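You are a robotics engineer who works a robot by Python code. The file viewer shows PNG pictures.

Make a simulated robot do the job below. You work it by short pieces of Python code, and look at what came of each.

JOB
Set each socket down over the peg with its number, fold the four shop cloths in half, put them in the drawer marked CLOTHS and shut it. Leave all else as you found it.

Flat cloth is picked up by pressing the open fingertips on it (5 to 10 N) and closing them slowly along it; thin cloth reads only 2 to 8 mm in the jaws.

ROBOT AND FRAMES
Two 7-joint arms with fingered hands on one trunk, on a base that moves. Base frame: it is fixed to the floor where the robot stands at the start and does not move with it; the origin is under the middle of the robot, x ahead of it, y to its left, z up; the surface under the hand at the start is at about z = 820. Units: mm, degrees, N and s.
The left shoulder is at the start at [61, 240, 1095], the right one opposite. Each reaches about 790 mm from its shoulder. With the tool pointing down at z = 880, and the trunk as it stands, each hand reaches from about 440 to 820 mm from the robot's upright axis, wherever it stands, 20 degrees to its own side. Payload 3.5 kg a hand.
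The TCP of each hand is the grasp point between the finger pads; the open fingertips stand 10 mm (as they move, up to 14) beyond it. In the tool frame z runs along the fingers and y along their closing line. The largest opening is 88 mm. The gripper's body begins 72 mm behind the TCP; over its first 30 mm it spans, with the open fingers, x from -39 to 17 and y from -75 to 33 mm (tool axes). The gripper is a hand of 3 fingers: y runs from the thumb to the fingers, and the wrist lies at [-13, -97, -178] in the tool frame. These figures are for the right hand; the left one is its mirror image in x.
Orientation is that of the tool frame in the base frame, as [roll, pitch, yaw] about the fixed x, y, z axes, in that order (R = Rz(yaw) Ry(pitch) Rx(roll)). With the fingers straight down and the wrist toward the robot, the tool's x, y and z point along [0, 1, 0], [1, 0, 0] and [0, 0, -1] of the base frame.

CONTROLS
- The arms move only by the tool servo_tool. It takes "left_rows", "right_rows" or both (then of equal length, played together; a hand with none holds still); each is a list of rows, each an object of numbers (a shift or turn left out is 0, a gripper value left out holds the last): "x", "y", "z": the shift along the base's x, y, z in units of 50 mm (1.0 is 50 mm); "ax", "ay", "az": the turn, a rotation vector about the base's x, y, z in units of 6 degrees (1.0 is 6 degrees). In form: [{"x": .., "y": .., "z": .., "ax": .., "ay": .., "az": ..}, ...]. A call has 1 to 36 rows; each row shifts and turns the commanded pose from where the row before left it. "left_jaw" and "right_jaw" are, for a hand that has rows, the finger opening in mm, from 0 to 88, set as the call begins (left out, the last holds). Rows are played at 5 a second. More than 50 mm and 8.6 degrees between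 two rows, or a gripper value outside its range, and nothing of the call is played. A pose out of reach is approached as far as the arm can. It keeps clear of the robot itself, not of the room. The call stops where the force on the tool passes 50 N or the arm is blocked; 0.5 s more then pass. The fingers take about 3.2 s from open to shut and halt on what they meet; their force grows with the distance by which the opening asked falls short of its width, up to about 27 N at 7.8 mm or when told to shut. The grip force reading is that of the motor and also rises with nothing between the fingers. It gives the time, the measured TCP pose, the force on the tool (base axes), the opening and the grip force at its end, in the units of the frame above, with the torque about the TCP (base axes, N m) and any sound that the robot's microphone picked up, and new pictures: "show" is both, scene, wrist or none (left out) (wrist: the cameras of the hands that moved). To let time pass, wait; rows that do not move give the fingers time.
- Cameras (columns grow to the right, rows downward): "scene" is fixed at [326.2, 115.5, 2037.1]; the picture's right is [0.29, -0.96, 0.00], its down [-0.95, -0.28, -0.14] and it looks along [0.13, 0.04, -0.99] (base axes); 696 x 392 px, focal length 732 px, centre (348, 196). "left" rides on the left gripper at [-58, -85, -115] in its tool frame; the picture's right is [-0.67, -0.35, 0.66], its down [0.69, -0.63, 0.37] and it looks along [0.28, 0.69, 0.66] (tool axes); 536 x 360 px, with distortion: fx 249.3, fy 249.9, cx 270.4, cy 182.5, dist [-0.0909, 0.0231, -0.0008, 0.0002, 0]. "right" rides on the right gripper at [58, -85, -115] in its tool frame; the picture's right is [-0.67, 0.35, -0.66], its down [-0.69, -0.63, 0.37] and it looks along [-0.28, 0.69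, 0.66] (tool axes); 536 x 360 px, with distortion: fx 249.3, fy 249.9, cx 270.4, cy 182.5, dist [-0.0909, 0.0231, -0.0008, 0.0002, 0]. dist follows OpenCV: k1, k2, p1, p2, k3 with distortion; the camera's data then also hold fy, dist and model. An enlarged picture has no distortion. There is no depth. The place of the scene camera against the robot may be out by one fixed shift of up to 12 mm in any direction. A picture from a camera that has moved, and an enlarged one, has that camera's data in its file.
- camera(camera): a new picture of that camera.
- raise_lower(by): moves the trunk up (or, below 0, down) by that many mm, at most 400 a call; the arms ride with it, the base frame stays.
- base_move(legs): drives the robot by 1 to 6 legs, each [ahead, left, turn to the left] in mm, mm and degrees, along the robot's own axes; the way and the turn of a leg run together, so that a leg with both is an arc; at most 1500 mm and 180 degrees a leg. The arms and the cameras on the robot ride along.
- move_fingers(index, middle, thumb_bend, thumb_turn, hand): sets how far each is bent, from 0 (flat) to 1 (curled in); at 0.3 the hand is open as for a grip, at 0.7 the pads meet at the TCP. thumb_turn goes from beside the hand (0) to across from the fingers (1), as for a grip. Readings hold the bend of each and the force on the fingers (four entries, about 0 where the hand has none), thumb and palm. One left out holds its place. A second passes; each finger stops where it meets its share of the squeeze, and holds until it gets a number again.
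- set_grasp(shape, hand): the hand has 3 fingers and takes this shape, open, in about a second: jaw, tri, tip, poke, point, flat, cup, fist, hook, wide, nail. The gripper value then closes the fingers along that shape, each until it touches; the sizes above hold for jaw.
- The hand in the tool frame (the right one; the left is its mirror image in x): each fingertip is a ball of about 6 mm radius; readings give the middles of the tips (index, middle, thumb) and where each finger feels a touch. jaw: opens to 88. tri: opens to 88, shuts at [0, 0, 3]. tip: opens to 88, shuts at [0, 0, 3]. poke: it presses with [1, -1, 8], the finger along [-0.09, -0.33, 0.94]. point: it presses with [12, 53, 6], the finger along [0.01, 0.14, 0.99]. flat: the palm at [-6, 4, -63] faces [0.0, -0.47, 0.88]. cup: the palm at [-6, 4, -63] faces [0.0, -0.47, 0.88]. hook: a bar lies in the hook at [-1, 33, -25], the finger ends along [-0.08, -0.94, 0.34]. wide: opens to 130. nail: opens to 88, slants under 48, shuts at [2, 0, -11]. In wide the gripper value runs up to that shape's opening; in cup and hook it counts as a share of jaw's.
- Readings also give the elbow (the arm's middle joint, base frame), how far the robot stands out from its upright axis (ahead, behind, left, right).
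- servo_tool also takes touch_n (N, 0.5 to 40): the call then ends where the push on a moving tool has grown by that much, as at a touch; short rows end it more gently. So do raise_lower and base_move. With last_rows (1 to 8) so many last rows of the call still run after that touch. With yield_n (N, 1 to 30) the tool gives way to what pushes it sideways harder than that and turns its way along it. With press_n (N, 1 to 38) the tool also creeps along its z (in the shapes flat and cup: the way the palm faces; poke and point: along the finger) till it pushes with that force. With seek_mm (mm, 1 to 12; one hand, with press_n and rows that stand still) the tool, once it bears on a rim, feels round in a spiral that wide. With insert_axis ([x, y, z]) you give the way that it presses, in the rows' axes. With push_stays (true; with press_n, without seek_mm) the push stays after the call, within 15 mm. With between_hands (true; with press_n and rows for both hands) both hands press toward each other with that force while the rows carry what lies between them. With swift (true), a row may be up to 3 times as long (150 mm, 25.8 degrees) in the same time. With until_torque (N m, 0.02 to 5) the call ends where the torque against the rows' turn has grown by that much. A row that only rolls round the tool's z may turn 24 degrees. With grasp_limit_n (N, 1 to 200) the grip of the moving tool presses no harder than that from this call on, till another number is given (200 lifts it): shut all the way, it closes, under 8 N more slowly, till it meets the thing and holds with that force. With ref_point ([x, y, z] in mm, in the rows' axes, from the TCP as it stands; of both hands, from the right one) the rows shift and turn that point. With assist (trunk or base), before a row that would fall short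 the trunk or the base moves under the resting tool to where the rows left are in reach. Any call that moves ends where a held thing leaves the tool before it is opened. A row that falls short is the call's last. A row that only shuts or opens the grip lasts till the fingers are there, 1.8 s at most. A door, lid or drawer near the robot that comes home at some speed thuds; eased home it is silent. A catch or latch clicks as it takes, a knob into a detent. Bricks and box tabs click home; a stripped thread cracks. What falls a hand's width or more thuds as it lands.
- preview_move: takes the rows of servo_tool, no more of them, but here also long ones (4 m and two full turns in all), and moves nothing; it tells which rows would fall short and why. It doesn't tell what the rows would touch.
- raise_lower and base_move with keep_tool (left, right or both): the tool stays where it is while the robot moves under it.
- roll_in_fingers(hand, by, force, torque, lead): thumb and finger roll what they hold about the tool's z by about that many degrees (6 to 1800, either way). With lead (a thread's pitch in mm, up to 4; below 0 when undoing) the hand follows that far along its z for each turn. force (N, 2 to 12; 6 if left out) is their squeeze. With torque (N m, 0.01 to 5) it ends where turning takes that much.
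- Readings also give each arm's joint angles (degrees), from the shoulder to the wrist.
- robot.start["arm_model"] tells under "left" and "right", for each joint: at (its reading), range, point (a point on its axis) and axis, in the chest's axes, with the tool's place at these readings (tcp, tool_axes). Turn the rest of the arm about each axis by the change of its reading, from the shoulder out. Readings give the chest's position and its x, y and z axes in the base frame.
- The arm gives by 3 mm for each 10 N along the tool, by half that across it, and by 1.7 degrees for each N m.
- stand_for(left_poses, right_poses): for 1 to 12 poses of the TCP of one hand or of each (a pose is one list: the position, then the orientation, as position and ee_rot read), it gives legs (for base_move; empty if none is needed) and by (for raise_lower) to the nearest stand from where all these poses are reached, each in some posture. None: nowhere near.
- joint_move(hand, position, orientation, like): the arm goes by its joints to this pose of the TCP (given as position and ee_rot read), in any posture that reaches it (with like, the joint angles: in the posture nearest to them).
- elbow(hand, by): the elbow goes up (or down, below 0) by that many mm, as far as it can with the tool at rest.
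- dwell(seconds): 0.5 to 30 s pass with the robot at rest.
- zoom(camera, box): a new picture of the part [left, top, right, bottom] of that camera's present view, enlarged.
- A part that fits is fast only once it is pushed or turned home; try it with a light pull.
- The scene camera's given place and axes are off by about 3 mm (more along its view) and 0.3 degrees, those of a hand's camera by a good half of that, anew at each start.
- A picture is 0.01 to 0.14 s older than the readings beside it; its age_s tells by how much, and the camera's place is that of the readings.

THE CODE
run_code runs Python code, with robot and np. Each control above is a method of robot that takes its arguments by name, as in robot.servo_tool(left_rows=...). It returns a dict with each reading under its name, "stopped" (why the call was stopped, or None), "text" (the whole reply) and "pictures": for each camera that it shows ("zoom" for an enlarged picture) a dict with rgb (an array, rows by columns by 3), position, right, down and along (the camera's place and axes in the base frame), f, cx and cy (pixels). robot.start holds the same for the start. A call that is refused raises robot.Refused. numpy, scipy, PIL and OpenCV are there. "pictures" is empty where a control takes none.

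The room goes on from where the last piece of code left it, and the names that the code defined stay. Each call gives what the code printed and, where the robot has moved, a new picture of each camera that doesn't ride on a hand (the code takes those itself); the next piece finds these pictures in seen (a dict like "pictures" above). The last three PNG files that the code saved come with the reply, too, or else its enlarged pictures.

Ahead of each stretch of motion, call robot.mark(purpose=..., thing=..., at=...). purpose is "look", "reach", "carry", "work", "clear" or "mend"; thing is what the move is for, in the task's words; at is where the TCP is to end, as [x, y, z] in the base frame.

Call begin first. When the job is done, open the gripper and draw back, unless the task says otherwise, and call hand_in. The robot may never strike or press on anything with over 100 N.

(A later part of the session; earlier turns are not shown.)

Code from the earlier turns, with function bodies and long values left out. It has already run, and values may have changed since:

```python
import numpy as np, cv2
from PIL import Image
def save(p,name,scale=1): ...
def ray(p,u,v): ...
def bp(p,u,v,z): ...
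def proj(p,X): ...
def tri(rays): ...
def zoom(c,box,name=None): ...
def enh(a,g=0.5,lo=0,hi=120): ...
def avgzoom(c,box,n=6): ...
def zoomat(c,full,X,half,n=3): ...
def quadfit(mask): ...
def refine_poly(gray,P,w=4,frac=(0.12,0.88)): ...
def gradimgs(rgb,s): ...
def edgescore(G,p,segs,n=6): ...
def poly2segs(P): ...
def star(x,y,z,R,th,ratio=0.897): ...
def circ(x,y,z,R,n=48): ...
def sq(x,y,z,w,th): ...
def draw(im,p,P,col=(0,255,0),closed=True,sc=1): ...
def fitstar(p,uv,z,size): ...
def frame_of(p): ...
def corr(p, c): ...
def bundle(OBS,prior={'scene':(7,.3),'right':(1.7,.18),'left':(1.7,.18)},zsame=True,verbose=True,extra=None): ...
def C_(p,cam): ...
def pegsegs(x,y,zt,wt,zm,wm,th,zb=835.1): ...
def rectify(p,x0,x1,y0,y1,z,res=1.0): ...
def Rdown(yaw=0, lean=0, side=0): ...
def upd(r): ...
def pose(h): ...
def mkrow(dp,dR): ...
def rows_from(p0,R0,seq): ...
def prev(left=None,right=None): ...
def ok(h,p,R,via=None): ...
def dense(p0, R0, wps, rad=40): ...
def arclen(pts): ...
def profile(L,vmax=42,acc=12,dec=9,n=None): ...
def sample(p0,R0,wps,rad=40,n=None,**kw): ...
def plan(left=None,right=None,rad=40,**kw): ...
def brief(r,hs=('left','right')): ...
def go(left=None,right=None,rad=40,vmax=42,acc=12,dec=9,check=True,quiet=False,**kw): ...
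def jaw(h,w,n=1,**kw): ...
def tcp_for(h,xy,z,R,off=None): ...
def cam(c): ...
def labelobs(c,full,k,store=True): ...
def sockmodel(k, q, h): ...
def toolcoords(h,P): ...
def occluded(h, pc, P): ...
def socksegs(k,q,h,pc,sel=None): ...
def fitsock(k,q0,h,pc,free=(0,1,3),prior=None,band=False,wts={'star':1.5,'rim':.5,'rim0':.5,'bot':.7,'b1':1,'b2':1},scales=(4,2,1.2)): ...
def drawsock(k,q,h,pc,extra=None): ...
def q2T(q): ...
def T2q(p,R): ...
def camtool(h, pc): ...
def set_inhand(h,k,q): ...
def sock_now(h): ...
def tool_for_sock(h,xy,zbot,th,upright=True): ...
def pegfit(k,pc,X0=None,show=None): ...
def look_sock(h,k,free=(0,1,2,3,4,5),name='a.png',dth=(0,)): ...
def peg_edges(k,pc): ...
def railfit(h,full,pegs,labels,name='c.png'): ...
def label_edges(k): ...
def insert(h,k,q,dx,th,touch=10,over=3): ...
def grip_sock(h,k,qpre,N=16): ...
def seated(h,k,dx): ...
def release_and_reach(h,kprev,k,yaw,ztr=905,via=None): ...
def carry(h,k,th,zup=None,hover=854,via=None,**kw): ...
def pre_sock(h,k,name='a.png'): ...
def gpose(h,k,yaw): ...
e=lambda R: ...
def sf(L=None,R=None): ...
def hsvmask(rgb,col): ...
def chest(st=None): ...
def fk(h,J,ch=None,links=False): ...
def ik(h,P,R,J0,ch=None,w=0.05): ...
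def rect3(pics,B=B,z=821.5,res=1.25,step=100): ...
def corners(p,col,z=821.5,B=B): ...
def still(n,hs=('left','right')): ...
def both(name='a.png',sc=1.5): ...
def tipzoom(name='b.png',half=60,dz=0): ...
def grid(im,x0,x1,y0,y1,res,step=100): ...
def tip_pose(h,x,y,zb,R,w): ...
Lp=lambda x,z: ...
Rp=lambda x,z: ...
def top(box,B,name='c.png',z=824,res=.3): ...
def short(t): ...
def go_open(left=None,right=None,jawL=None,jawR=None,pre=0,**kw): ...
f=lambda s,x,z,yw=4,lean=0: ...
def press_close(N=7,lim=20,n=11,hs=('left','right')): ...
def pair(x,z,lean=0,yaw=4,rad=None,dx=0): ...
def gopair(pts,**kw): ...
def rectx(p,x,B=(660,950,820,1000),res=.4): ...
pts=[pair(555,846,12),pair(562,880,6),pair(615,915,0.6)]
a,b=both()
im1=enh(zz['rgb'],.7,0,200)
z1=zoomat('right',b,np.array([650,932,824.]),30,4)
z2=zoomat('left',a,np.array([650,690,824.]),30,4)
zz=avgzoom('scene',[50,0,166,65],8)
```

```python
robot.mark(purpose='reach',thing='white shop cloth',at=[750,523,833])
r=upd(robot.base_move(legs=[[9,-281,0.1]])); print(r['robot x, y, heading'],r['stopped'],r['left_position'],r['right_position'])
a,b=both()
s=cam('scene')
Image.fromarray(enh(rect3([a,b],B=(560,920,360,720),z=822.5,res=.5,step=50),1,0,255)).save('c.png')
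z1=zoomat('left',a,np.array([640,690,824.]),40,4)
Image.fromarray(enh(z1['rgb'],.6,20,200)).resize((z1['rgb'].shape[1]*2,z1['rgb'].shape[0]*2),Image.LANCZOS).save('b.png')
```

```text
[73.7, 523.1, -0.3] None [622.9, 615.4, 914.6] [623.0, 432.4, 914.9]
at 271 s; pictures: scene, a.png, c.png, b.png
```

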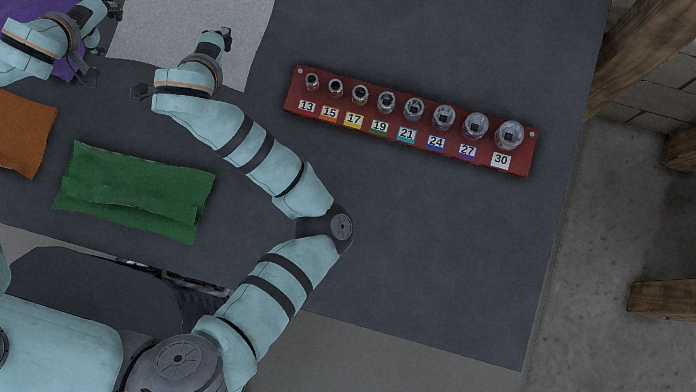

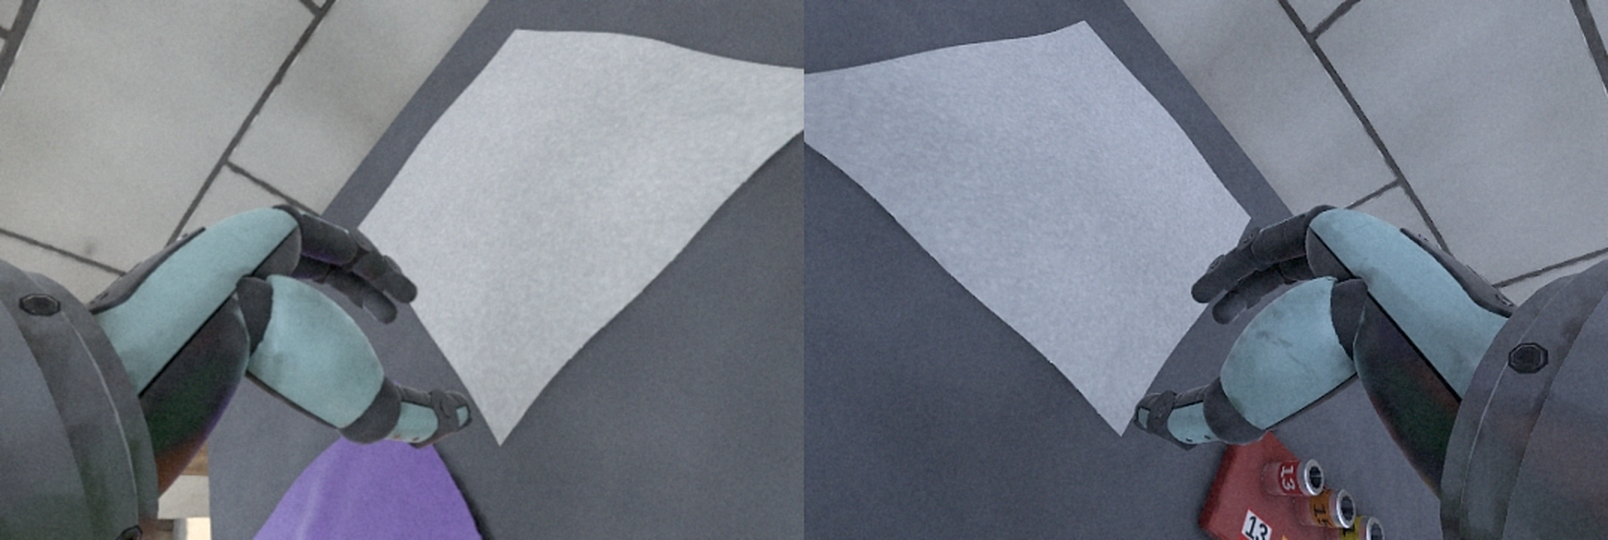

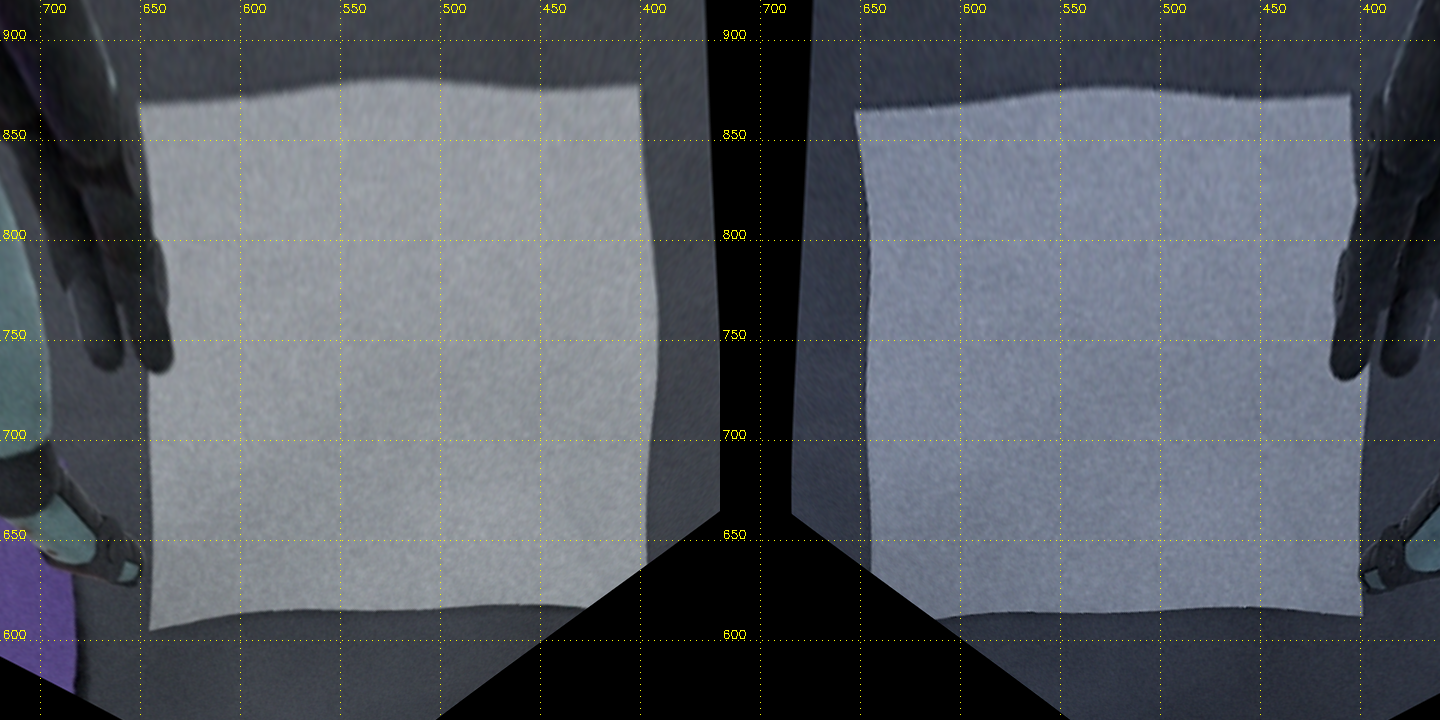

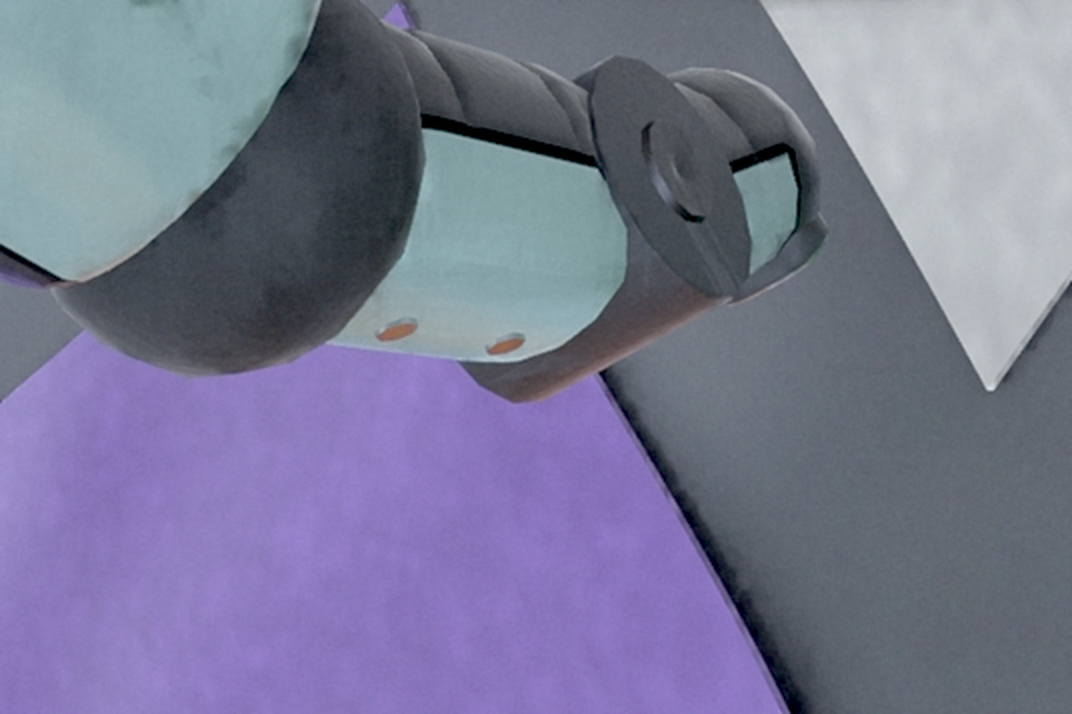

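```python
yl,yr=613,427
r=gopair([pair(735,880,0.6,dx=2.5),pair(748,852,0.6,dx=2.5),pair(748,833,0.6,dx=2.5)],rad=16,vmax=26,acc=8,dec=3,quiet=True); print(r['left_position'],r['right_position'],r['left_contact_force'],r['right_contact_force'],r['left_ee_rot'],r['right_ee_rot'])
robot.mark(purpose='work',thing='white shop cloth',at=[748,520,831])
s4=[dict(x=0)]*4
r=upd(robot.servo_tool(left_rows=s4,right_rows=s4,press_n=8)); brief(r)
s=[dict(x=0)]*5
r=upd(robot.servo_tool(left_rows=s,right_rows=s,left_jaw=22,right_jaw=22,grasp_limit_n=20)); brief(r); print(r['left_fingertips'],r['right_fingertips'])
a,b=both(); tipzoom('b.png',60)
s=cam('scene')
Image.fromarray(rect3([a,b,s],B=(560,920,360,700),z=822.5,res=.65,step=50)).save('c.png')
```

```text
[745.6, 610.7, 833.1] [750.2, 425.6, 831.8] [-0.8, 0.8, 1.3] [-1.2, 0.8, 1.2] [179.4, -0.2, 85.9] [179.4, -0.2, 94.0]
t 275.0 stopped: None
  left [745.1, 610.7, 832.0] [179.5, -0.2, 85.8] F [0.9, -0.3, 8.0] w 48.8 gf 0.0 J [67.2, 24.9, -36.1, 73.5, 53.9, -90.3, 66.3]
  right [750.7, 425.1, 830.4] [179.4, -0.2, 94.0] F [0.0, -0.3, 7.7] w 48.2 gf 0.0 J [68.0, 25.9, -37.1, 71.8, 54.6, -87.6, 64.9]
  > left joints allow a turn about the tool's z of: [80.0, -70.0]
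  > right joints allow a turn about the tool's z of: [70.0, -70.0]
t 276.9 stopped: stopped in row 3 (left hand): the held thing left the tool; the commanded pose is now the measured one
  left [746.3, 610.8, 832.3] [179.4, -0.2, 85.9] F [-1.2, -1.0, 4.6] w 22.8 gf 0.1 J [67.2, 24.9, -36.0, 73.7, 53.8, -90.4, 66.5]
  right [751.4, 425.7, 830.4] [179.3, -0.3, 94.0] F [-0.3, 0.7, 5.0] w 9.9 gf 5.1 J [67.9, 25.9, -37.0, 72.2, 54.7, -87.7, 65.0]
  > left joints allow a turn about the tool's z of: [80.0, -70.0]
  > right joints allow a turn about the tool's z of: [70.0, -70.0]
  > stopped in row 3 (left hand): the held thing left the tool; the commanded pose is now the measured one
[[-4.3, 18.5, 3.6], [8.3, 18.1, 4.4], [0.5, -19.2, 2.4]] [[5.3, 5.8, 2.1], [-9.4, 7.9, 2.7], [1.3, -10.3, 0.5]]
at 277 s; pictures: scene, a.png, b.png, c.png
```

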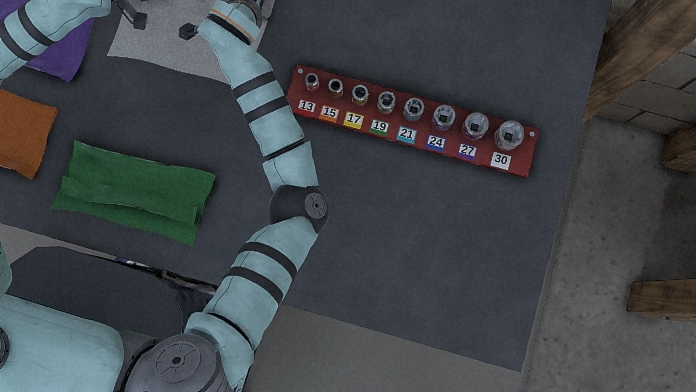

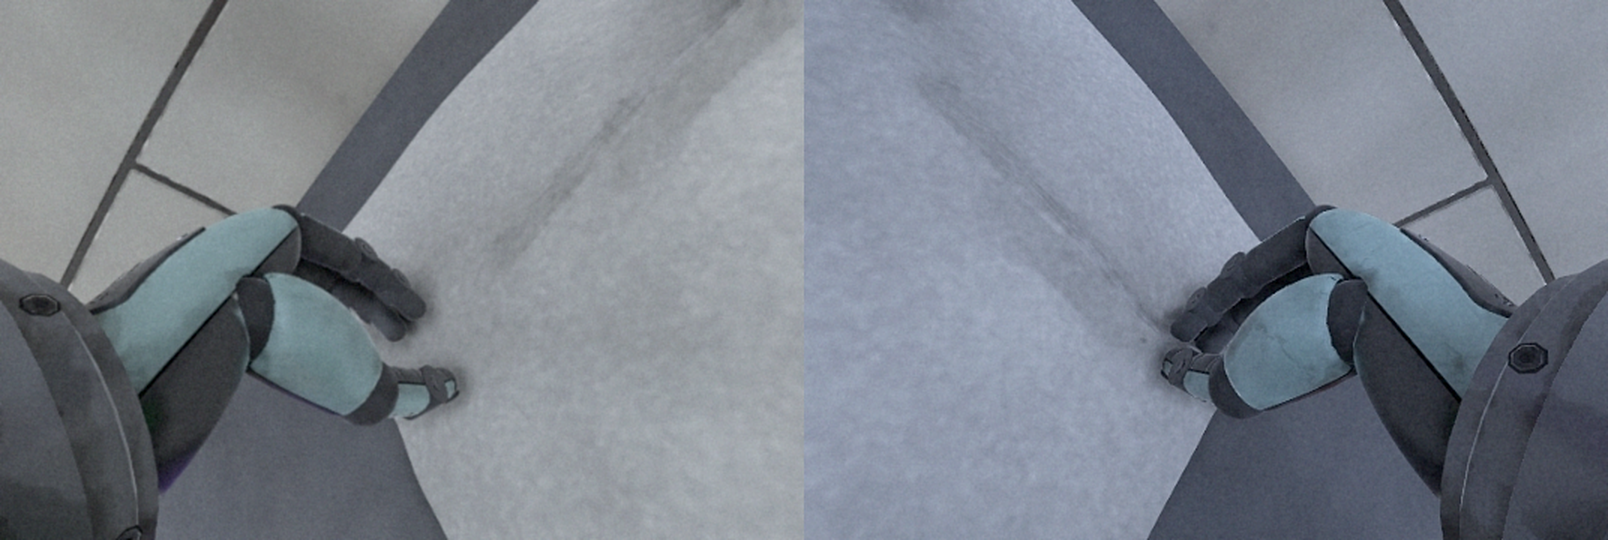

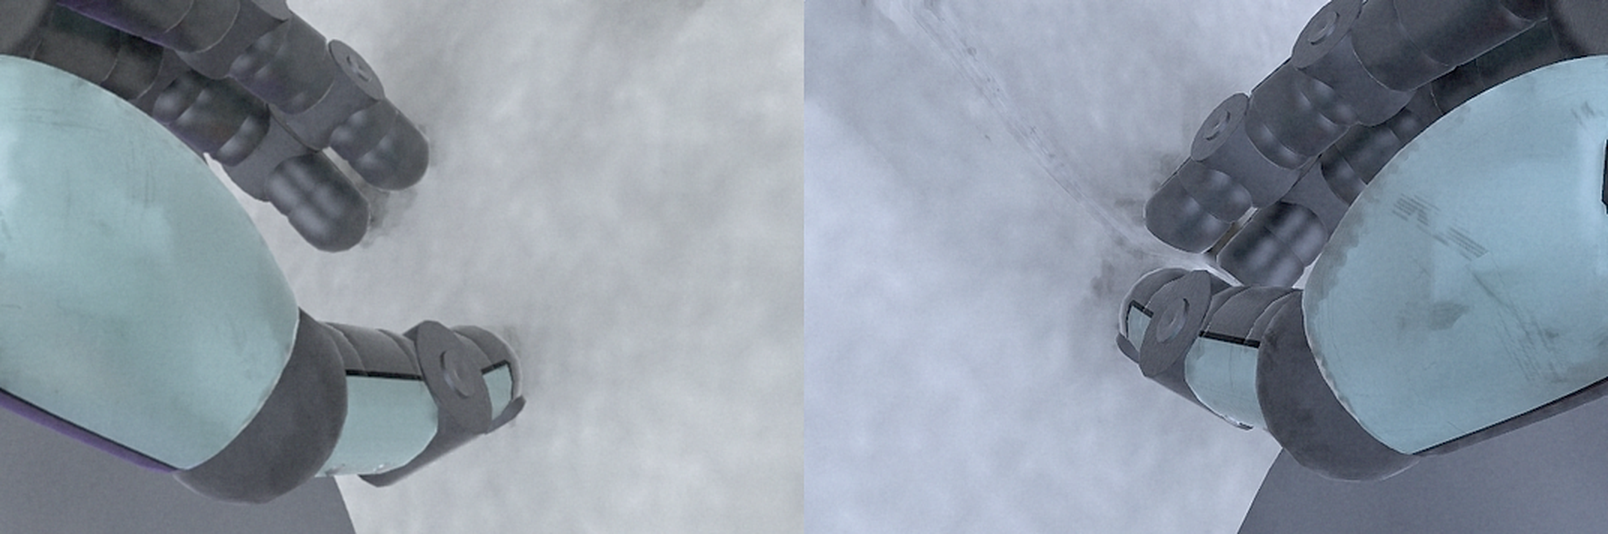

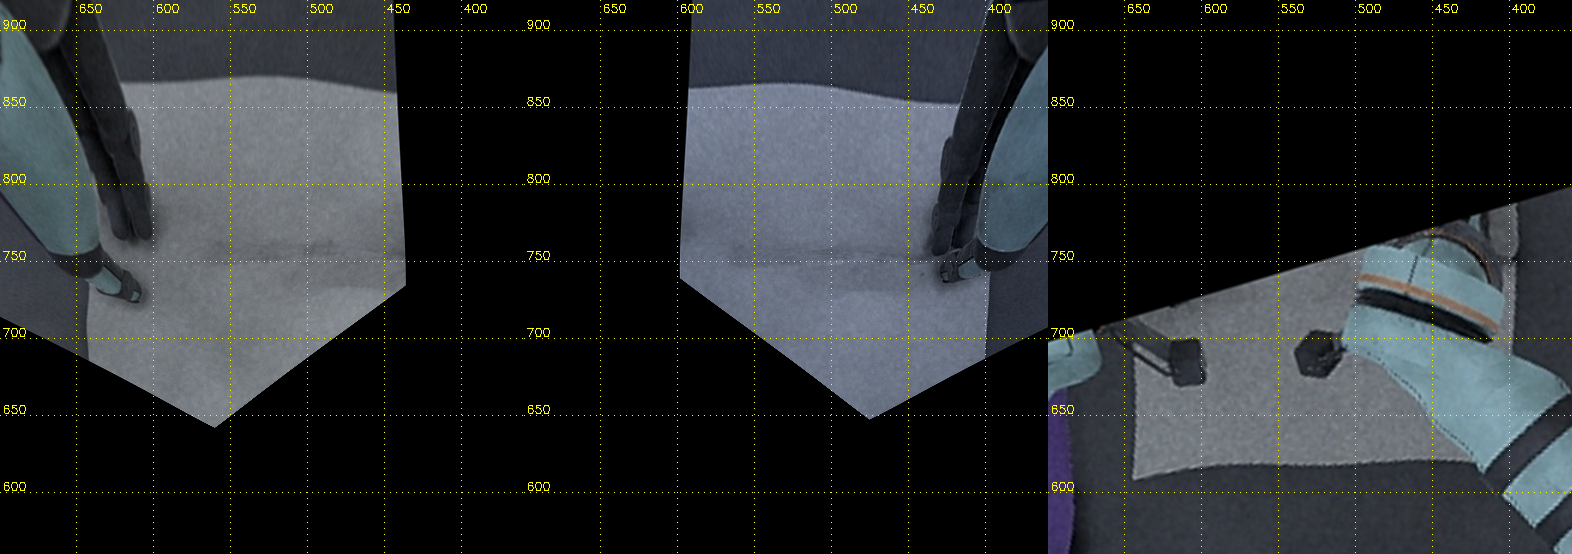

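```python
robot.mark(purpose='mend',thing='white shop cloth',at=[729,425,831])
L=[(np.array([744,613,845.]),Rdown(-4,0.6)),(np.array([734,614,846.]),Rdown(-4,0.6))]
R=[(np.array([750,425.5,852.]),Rdown(4,0.6)),(np.array([731,425.5,854.]),Rdown(4,0.6))]
r=go_open(left=L,right=R,jawL=48,jawR=48,pre=1,rad=6,vmax=7,acc=4,dec=3)
a,b=both(); tipzoom('b.png',60)
s=cam('scene')
Image.fromarray(rect3([a,b,s],B=(560,920,360,700),z=822.5,res=.65,step=50)).save('c.png')
```

```text
t 280.5 stopped: None
  left [733.3, 614.1, 844.7] [179.4, -0.2, 85.9] F [0.3, -0.4, 1.1] w 47.2 gf 0.1 J [66.0, 26.3, -34.8, 79.3, 55.9, -95.4, 69.3]
  right [730.9, 425.0, 852.5] [179.4, -0.2, 94.0] F [-0.3, 0.4, 1.2] w 46.5 gf 0.0 J [66.5, 27.8, -35.4, 80.6, 57.9, -95.8, 70.0]
  > left joints allow a turn about the tool's z of: [90.0, -80.0]
  > right joints allow a turn about the tool's z of: [80.0, -90.0]
at 281 s; pictures: scene, a.png, b.png, c.png
```

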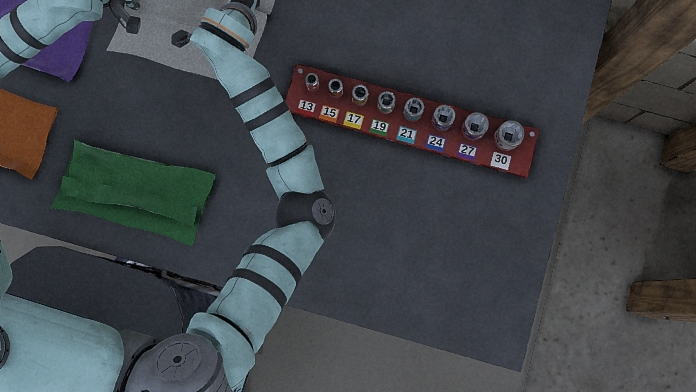

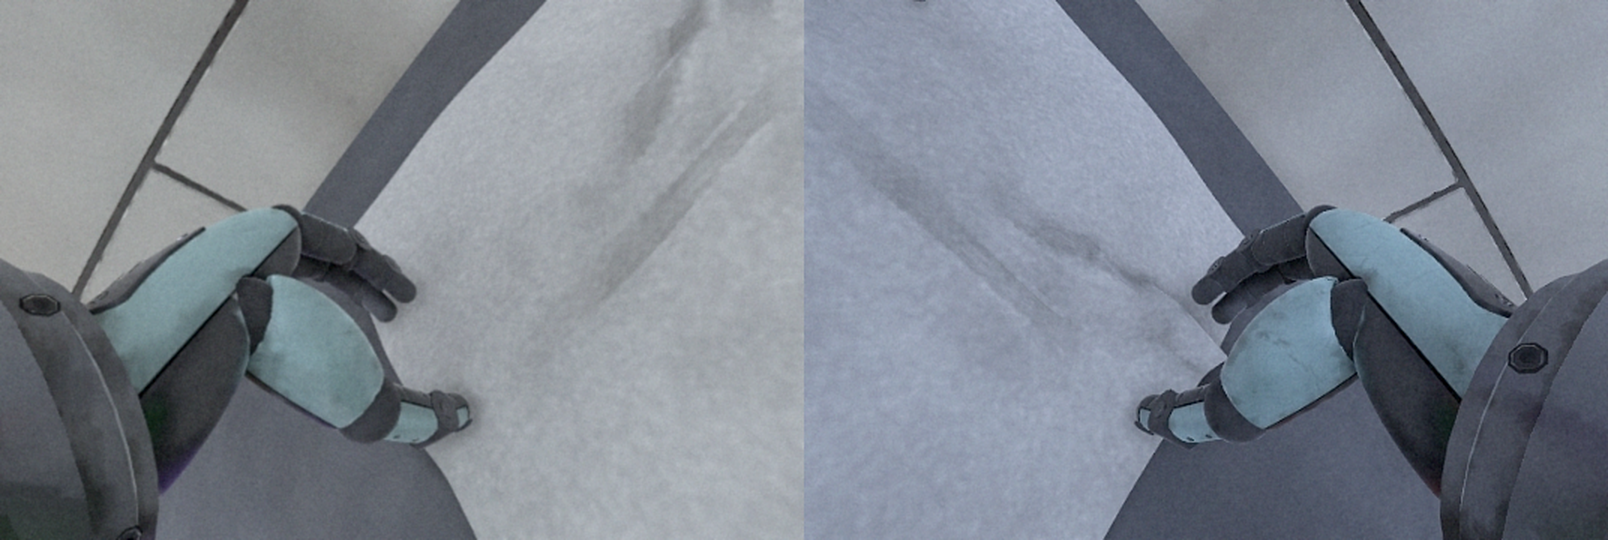

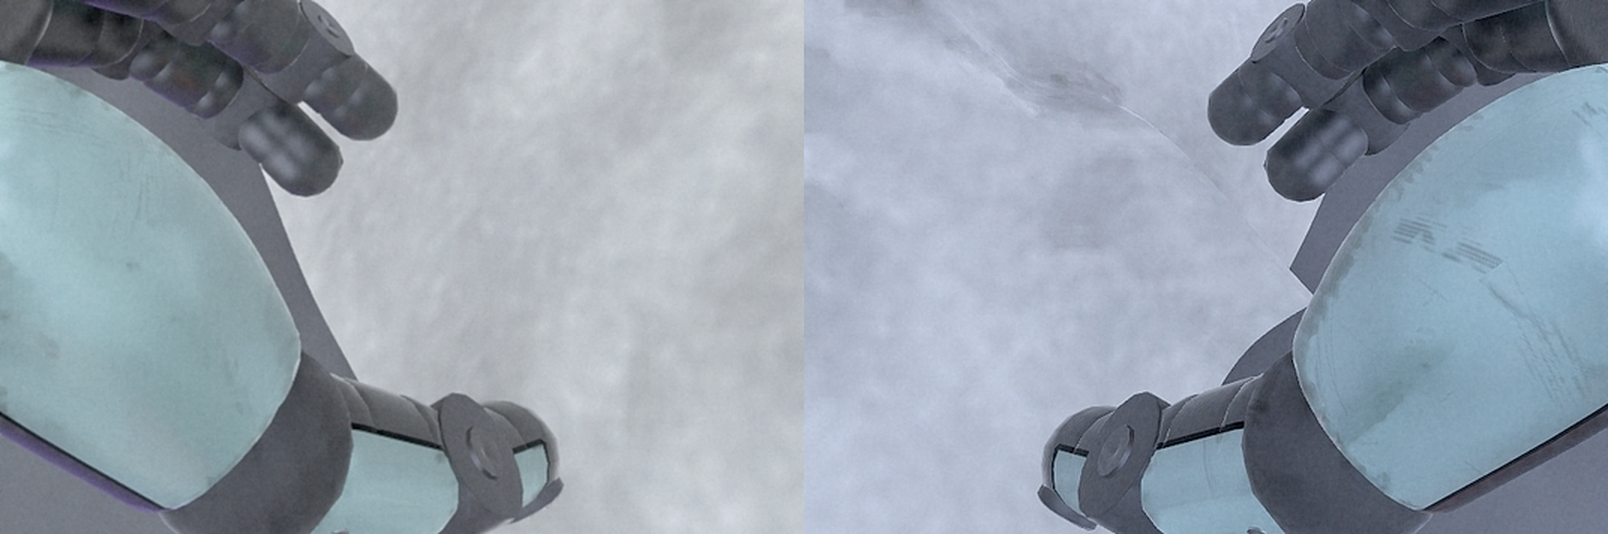

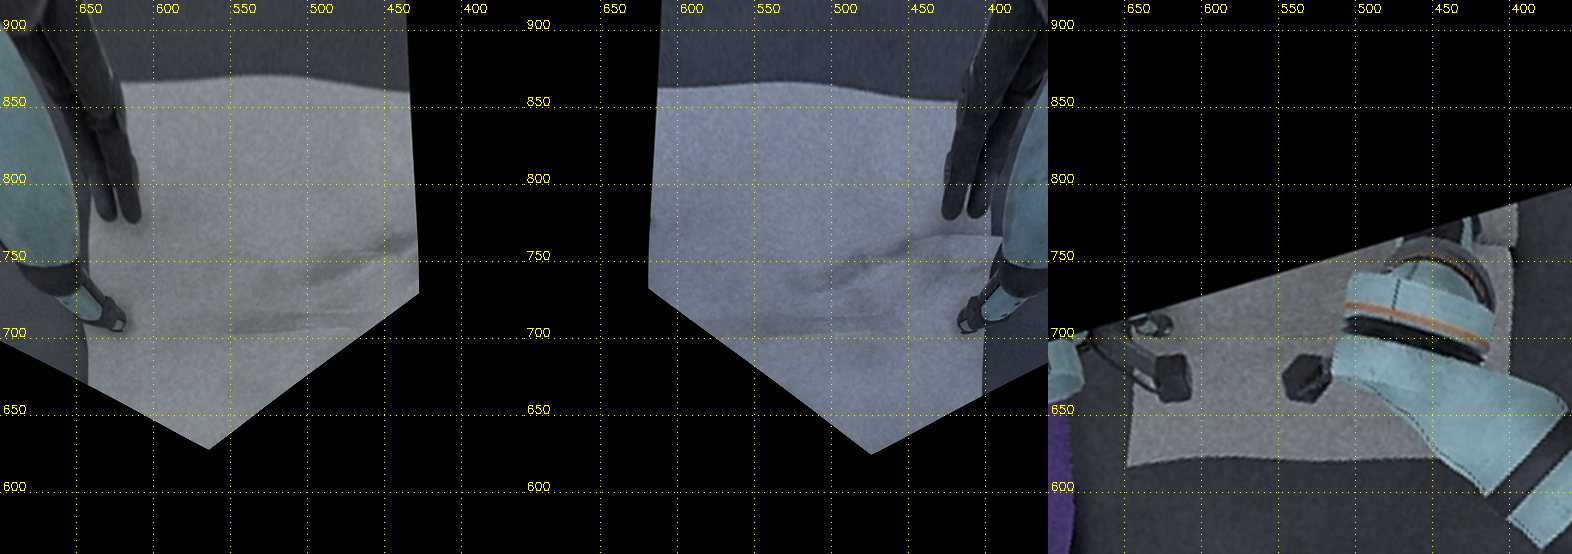

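```python
r=go(right=[(np.array([730,425.5,832.]),Rdown(4,0.6))],vmax=8,acc=4,dec=3,quiet=True); print(r['right_position'],r['right_contact_force'])
r=upd(robot.servo_tool(right_rows=[dict(x=0)]*3,press_n=6)); brief(r,['right'])
r=upd(robot.servo_tool(right_rows=[dict(x=0)]*5,right_jaw=22,grasp_limit_n=20)); brief(r,['right']); print(r['right_fingertips'])
a,b=both(); tipzoom('b.png',60)
s=cam('scene')
Image.fromarray(rect3([a,b,s],B=(560,920,360,700),z=822.5,res=.65,step=50)).save('c.png')
```

```text
[730.3, 425.4, 832.2] [-0.8, -0.1, 2.5]
t 282.8 stopped: None
  right [729.6, 425.5, 830.7] [179.4, 0.3, 94.0] F [-1.4, -1.5, 4.7] w 46.9 gf 0.0 J [65.0, 27.1, -36.7, 79.3, 55.0, -92.8, 69.1]
  > right joints allow a turn about the tool's z of: [80.0, -80.0]
t 284.9 stopped: None
  right [730.3, 425.6, 830.2] [179.3, 0.3, 94.0] F [-0.4, 1.4, 2.5] w 8.9 gf 1.2 J [65.0, 27.1, -36.7, 79.3, 54.9, -92.6, 69.0]
  > right joints allow a turn about the tool's z of: [80.0, -80.0]
[[4.5, 6.7, 2.7], [-9.5, 10.1, 3.9], [-0.3, -9.7, 1.7]]
at 285 s; pictures: scene, a.png, b.png, c.png
```

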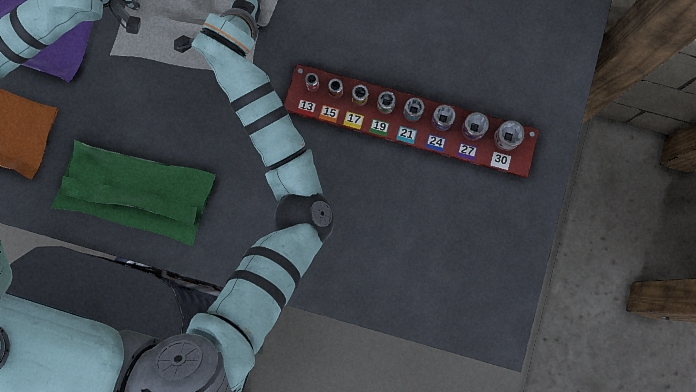

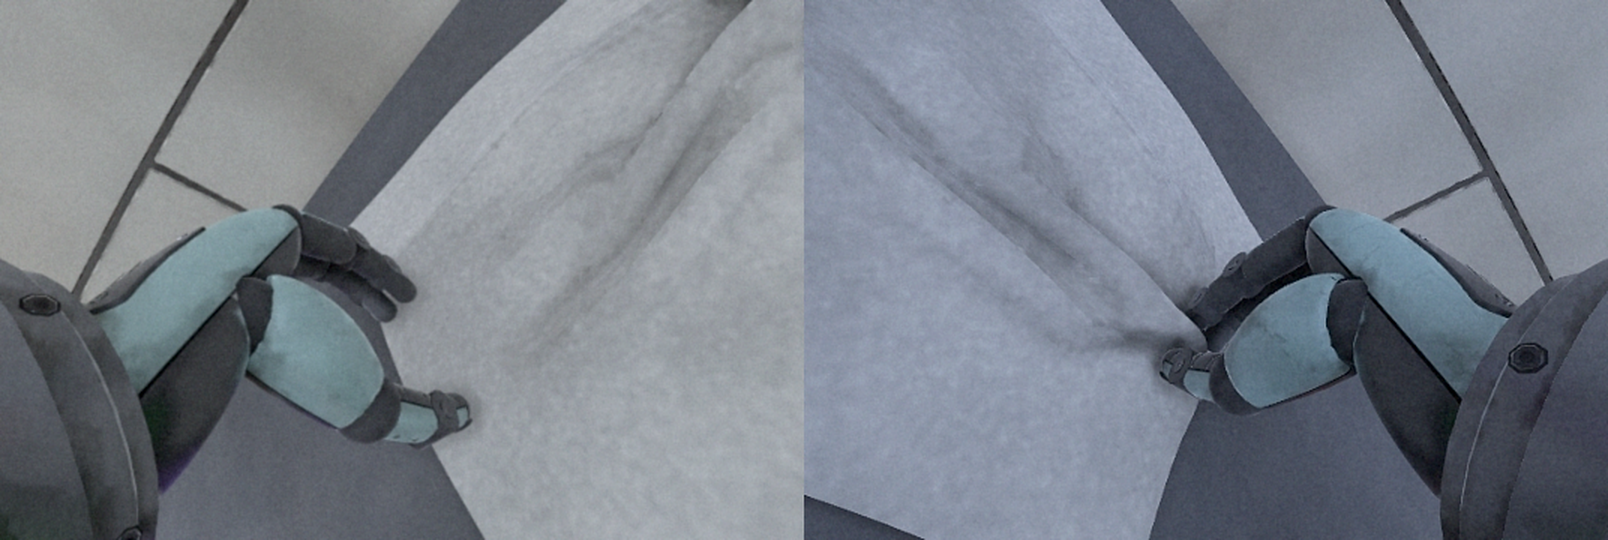

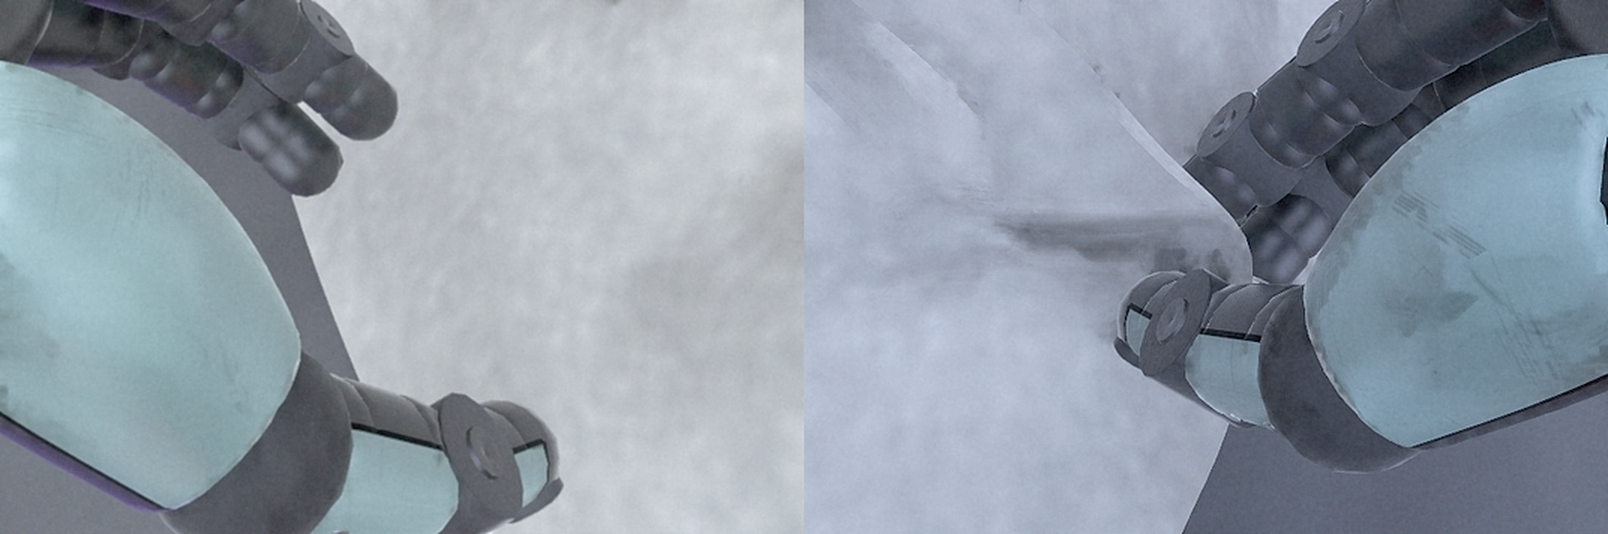

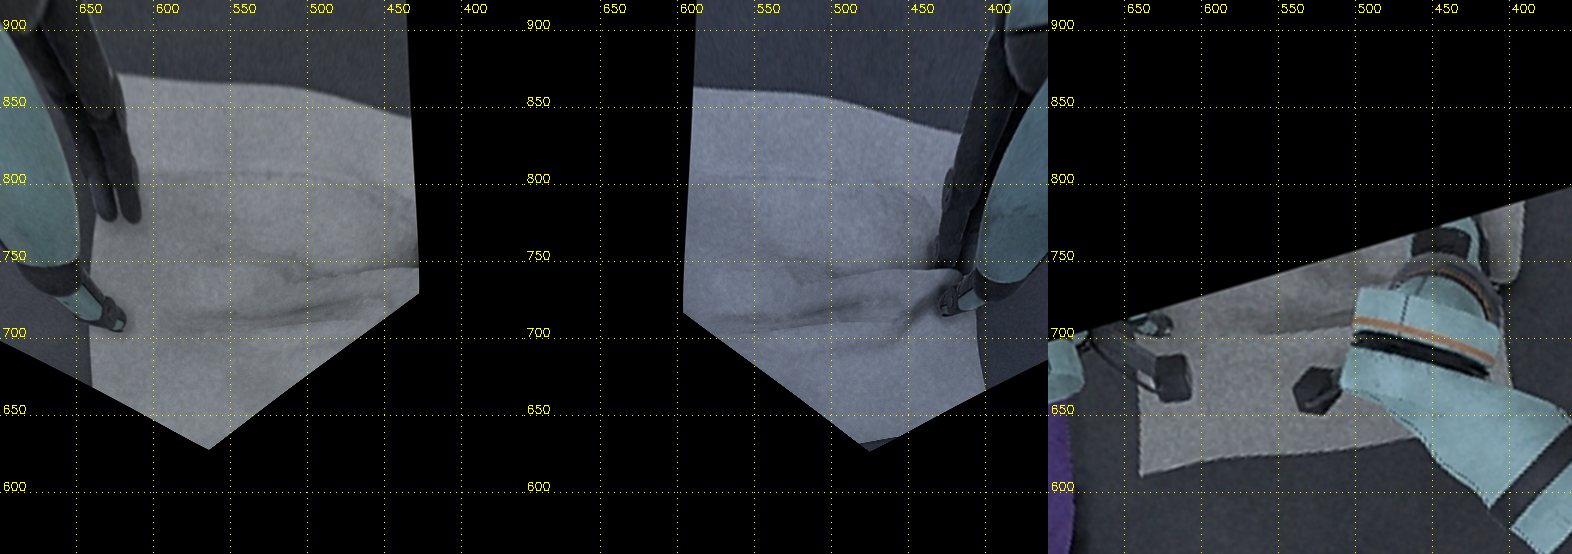

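```python
R=[dict(x=0)]*4+[dict(z=4/50),dict(z=7/50),dict(z=7/50),dict(z=4/50)]
r=upd(robot.servo_tool(right_rows=R,right_jaw=0,grasp_limit_n=14)); brief(r); print(r['right_fingertips'])
a,b=both(); tipzoom('b.png',60)
s=cam('scene')
Image.fromarray(enh(rect3([a,b,s],B=(560,920,360,700),z=822.5,res=.65,step=50),1.2,40,200)).save('c.png')
```

```text
t 287.1 stopped: None
  left [733.3, 614.1, 844.7] [179.4, -0.2, 85.9] F [-0.1, -1.1, 1.4] w 47.2 gf 0.1 J [66.0, 26.3, -34.8, 79.3, 55.9, -95.3, 69.2]
  right [730.0, 425.6, 851.2] [179.3, 0.3, 94.0] F [-1.2, 0.6, 0.7] w 3.3 gf 14.1 J [66.3, 27.5, -35.4, 80.7, 57.4, -96.2, 70.1]
  > right joints allow a turn about the tool's z of: [80.0, -90.0]
[[3.9, 5.3, 3.6], [-9.2, 5.4, 3.3], [0.5, -6.7, 1.4]]
at 287 s; pictures: scene, a.png, b.png, c.png
```

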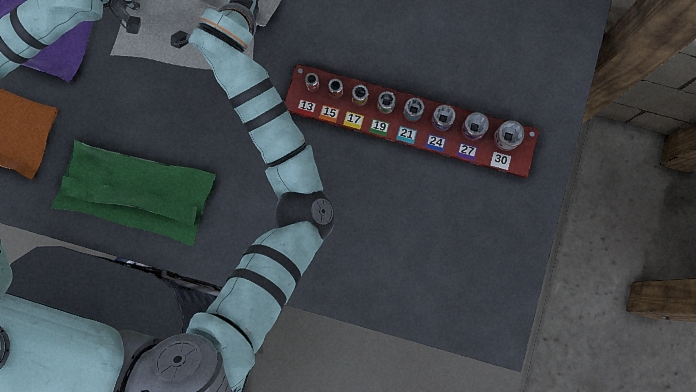

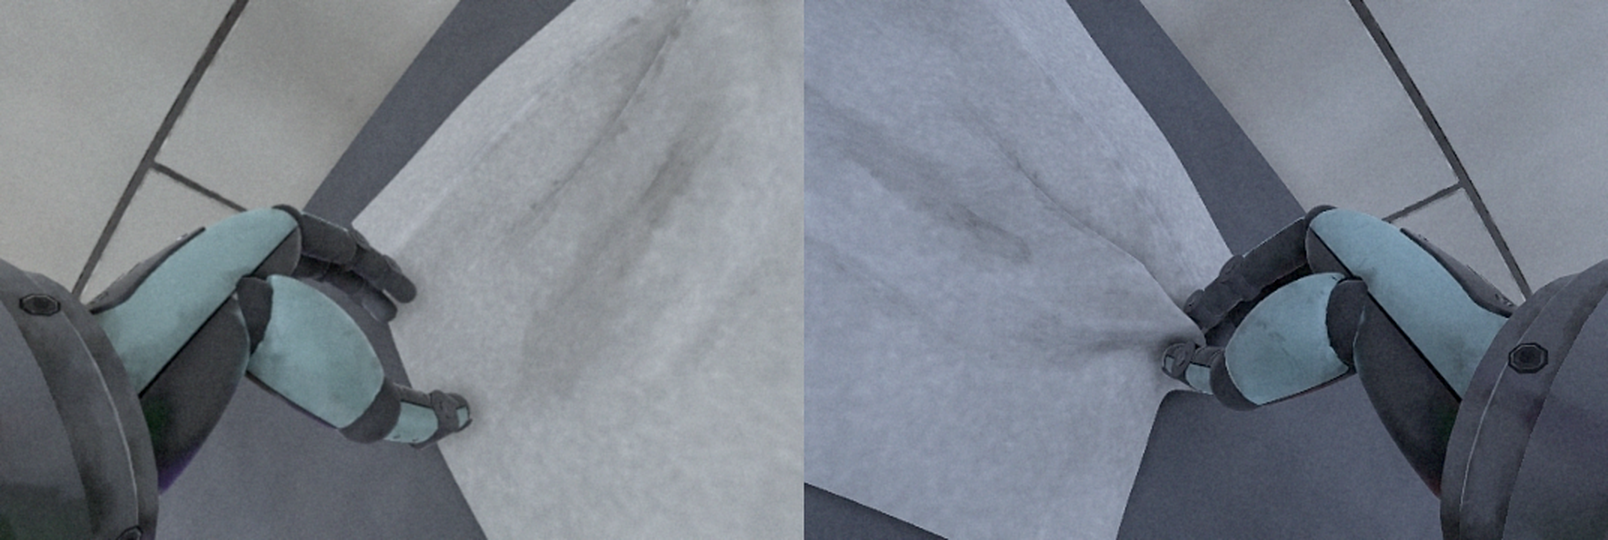

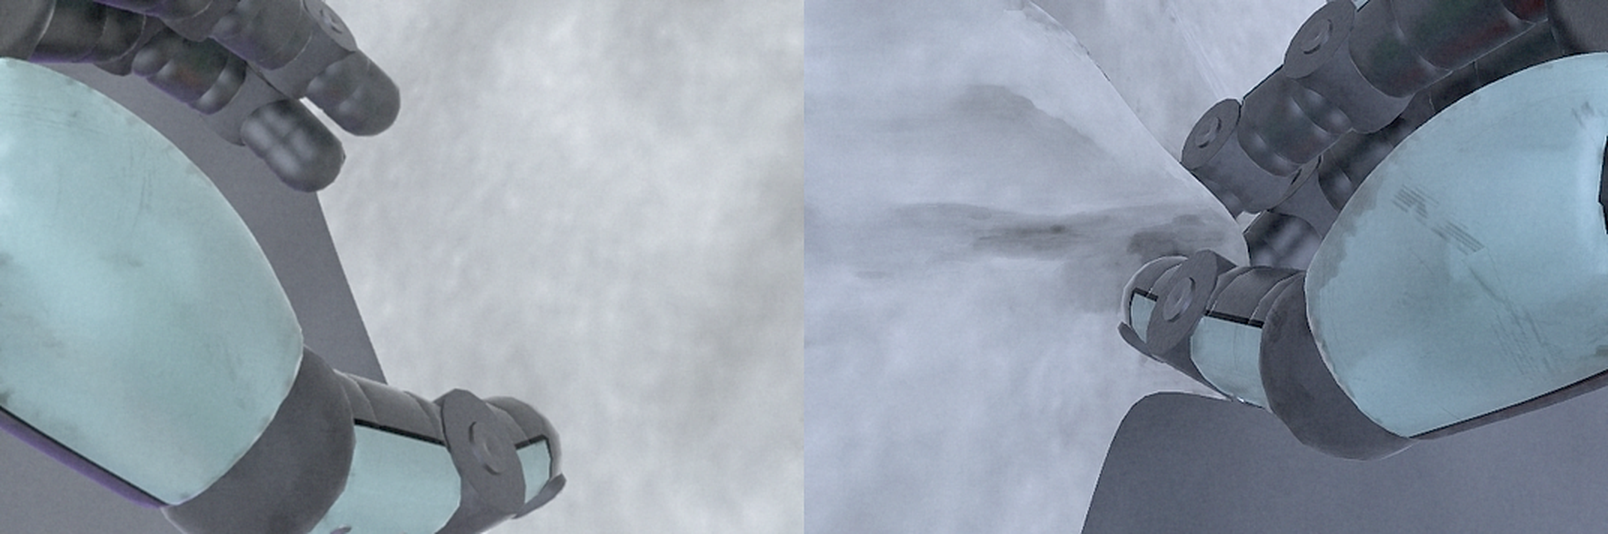

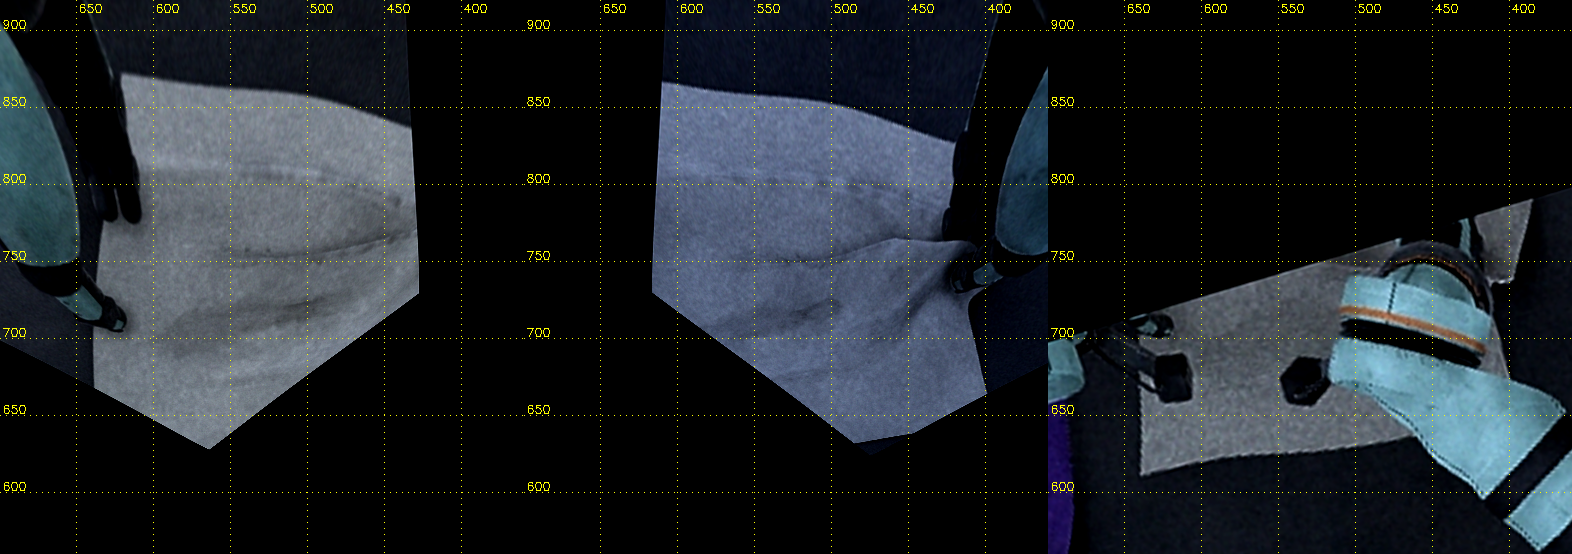

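```python
robot.mark(purpose='work',thing='white shop cloth',at=[741,606,831])
r=go(left=[(np.array([741,606,841.]),Rdown(-4,0.6)),(np.array([741,606,833.]),Rdown(-4,0.6))],rad=5,vmax=7,acc=4,dec=3,quiet=True); print(r['left_position'],r['left_contact_force'])
r=upd(robot.servo_tool(left_rows=[dict(x=0)]*4,press_n=8)); brief(r,['left']); print(r['left_fingertips'])
r=upd(robot.servo_tool(left_rows=[dict(x=0)]*5,left_jaw=14,grasp_limit_n=20)); brief(r,['left']); print(r['left_fingertips'])
a,b=both(); tipzoom('b.png',60)
s=cam('scene')
Image.fromarray(enh(rect3([a,b,s],B=(560,920,360,700),z=822.5,res=.65,step=50),1.2,40,200)).save('c.png')
```

```text
[741.1, 606.0, 832.8] [0.6, -0.9, 1.8]
t 289.7 stopped: None
  left [740.9, 605.8, 832.1] [179.3, 0.4, 85.9] F [2.2, -1.4, 8.7] w 48.8 gf 0.0 J [66.5, 24.6, -35.8, 75.0, 53.6, -91.0, 67.4]
  > left joints allow a turn about the tool's z of: [80.0, -70.0]
[[-5.1, 30.4, 3.3], [9.6, 30.3, 3.6], [0.2, -30.3, 3.2]]
t 291.8 stopped: None
  left [740.8, 604.7, 831.0] [179.2, 0.5, 85.8] F [1.3, -2.9, 5.7] w 8.6 gf 2.3 J [66.4, 24.6, -35.8, 75.2, 53.5, -90.8, 67.5]
  > left joints allow a turn about the tool's z of: [80.0, -70.0]
[[-4.6, 3.4, 2.1], [8.9, 9.0, 2.0], [-0.6, -10.6, 1.4]]
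at 292 s; pictures: scene, a.png, b.png, c.png
```

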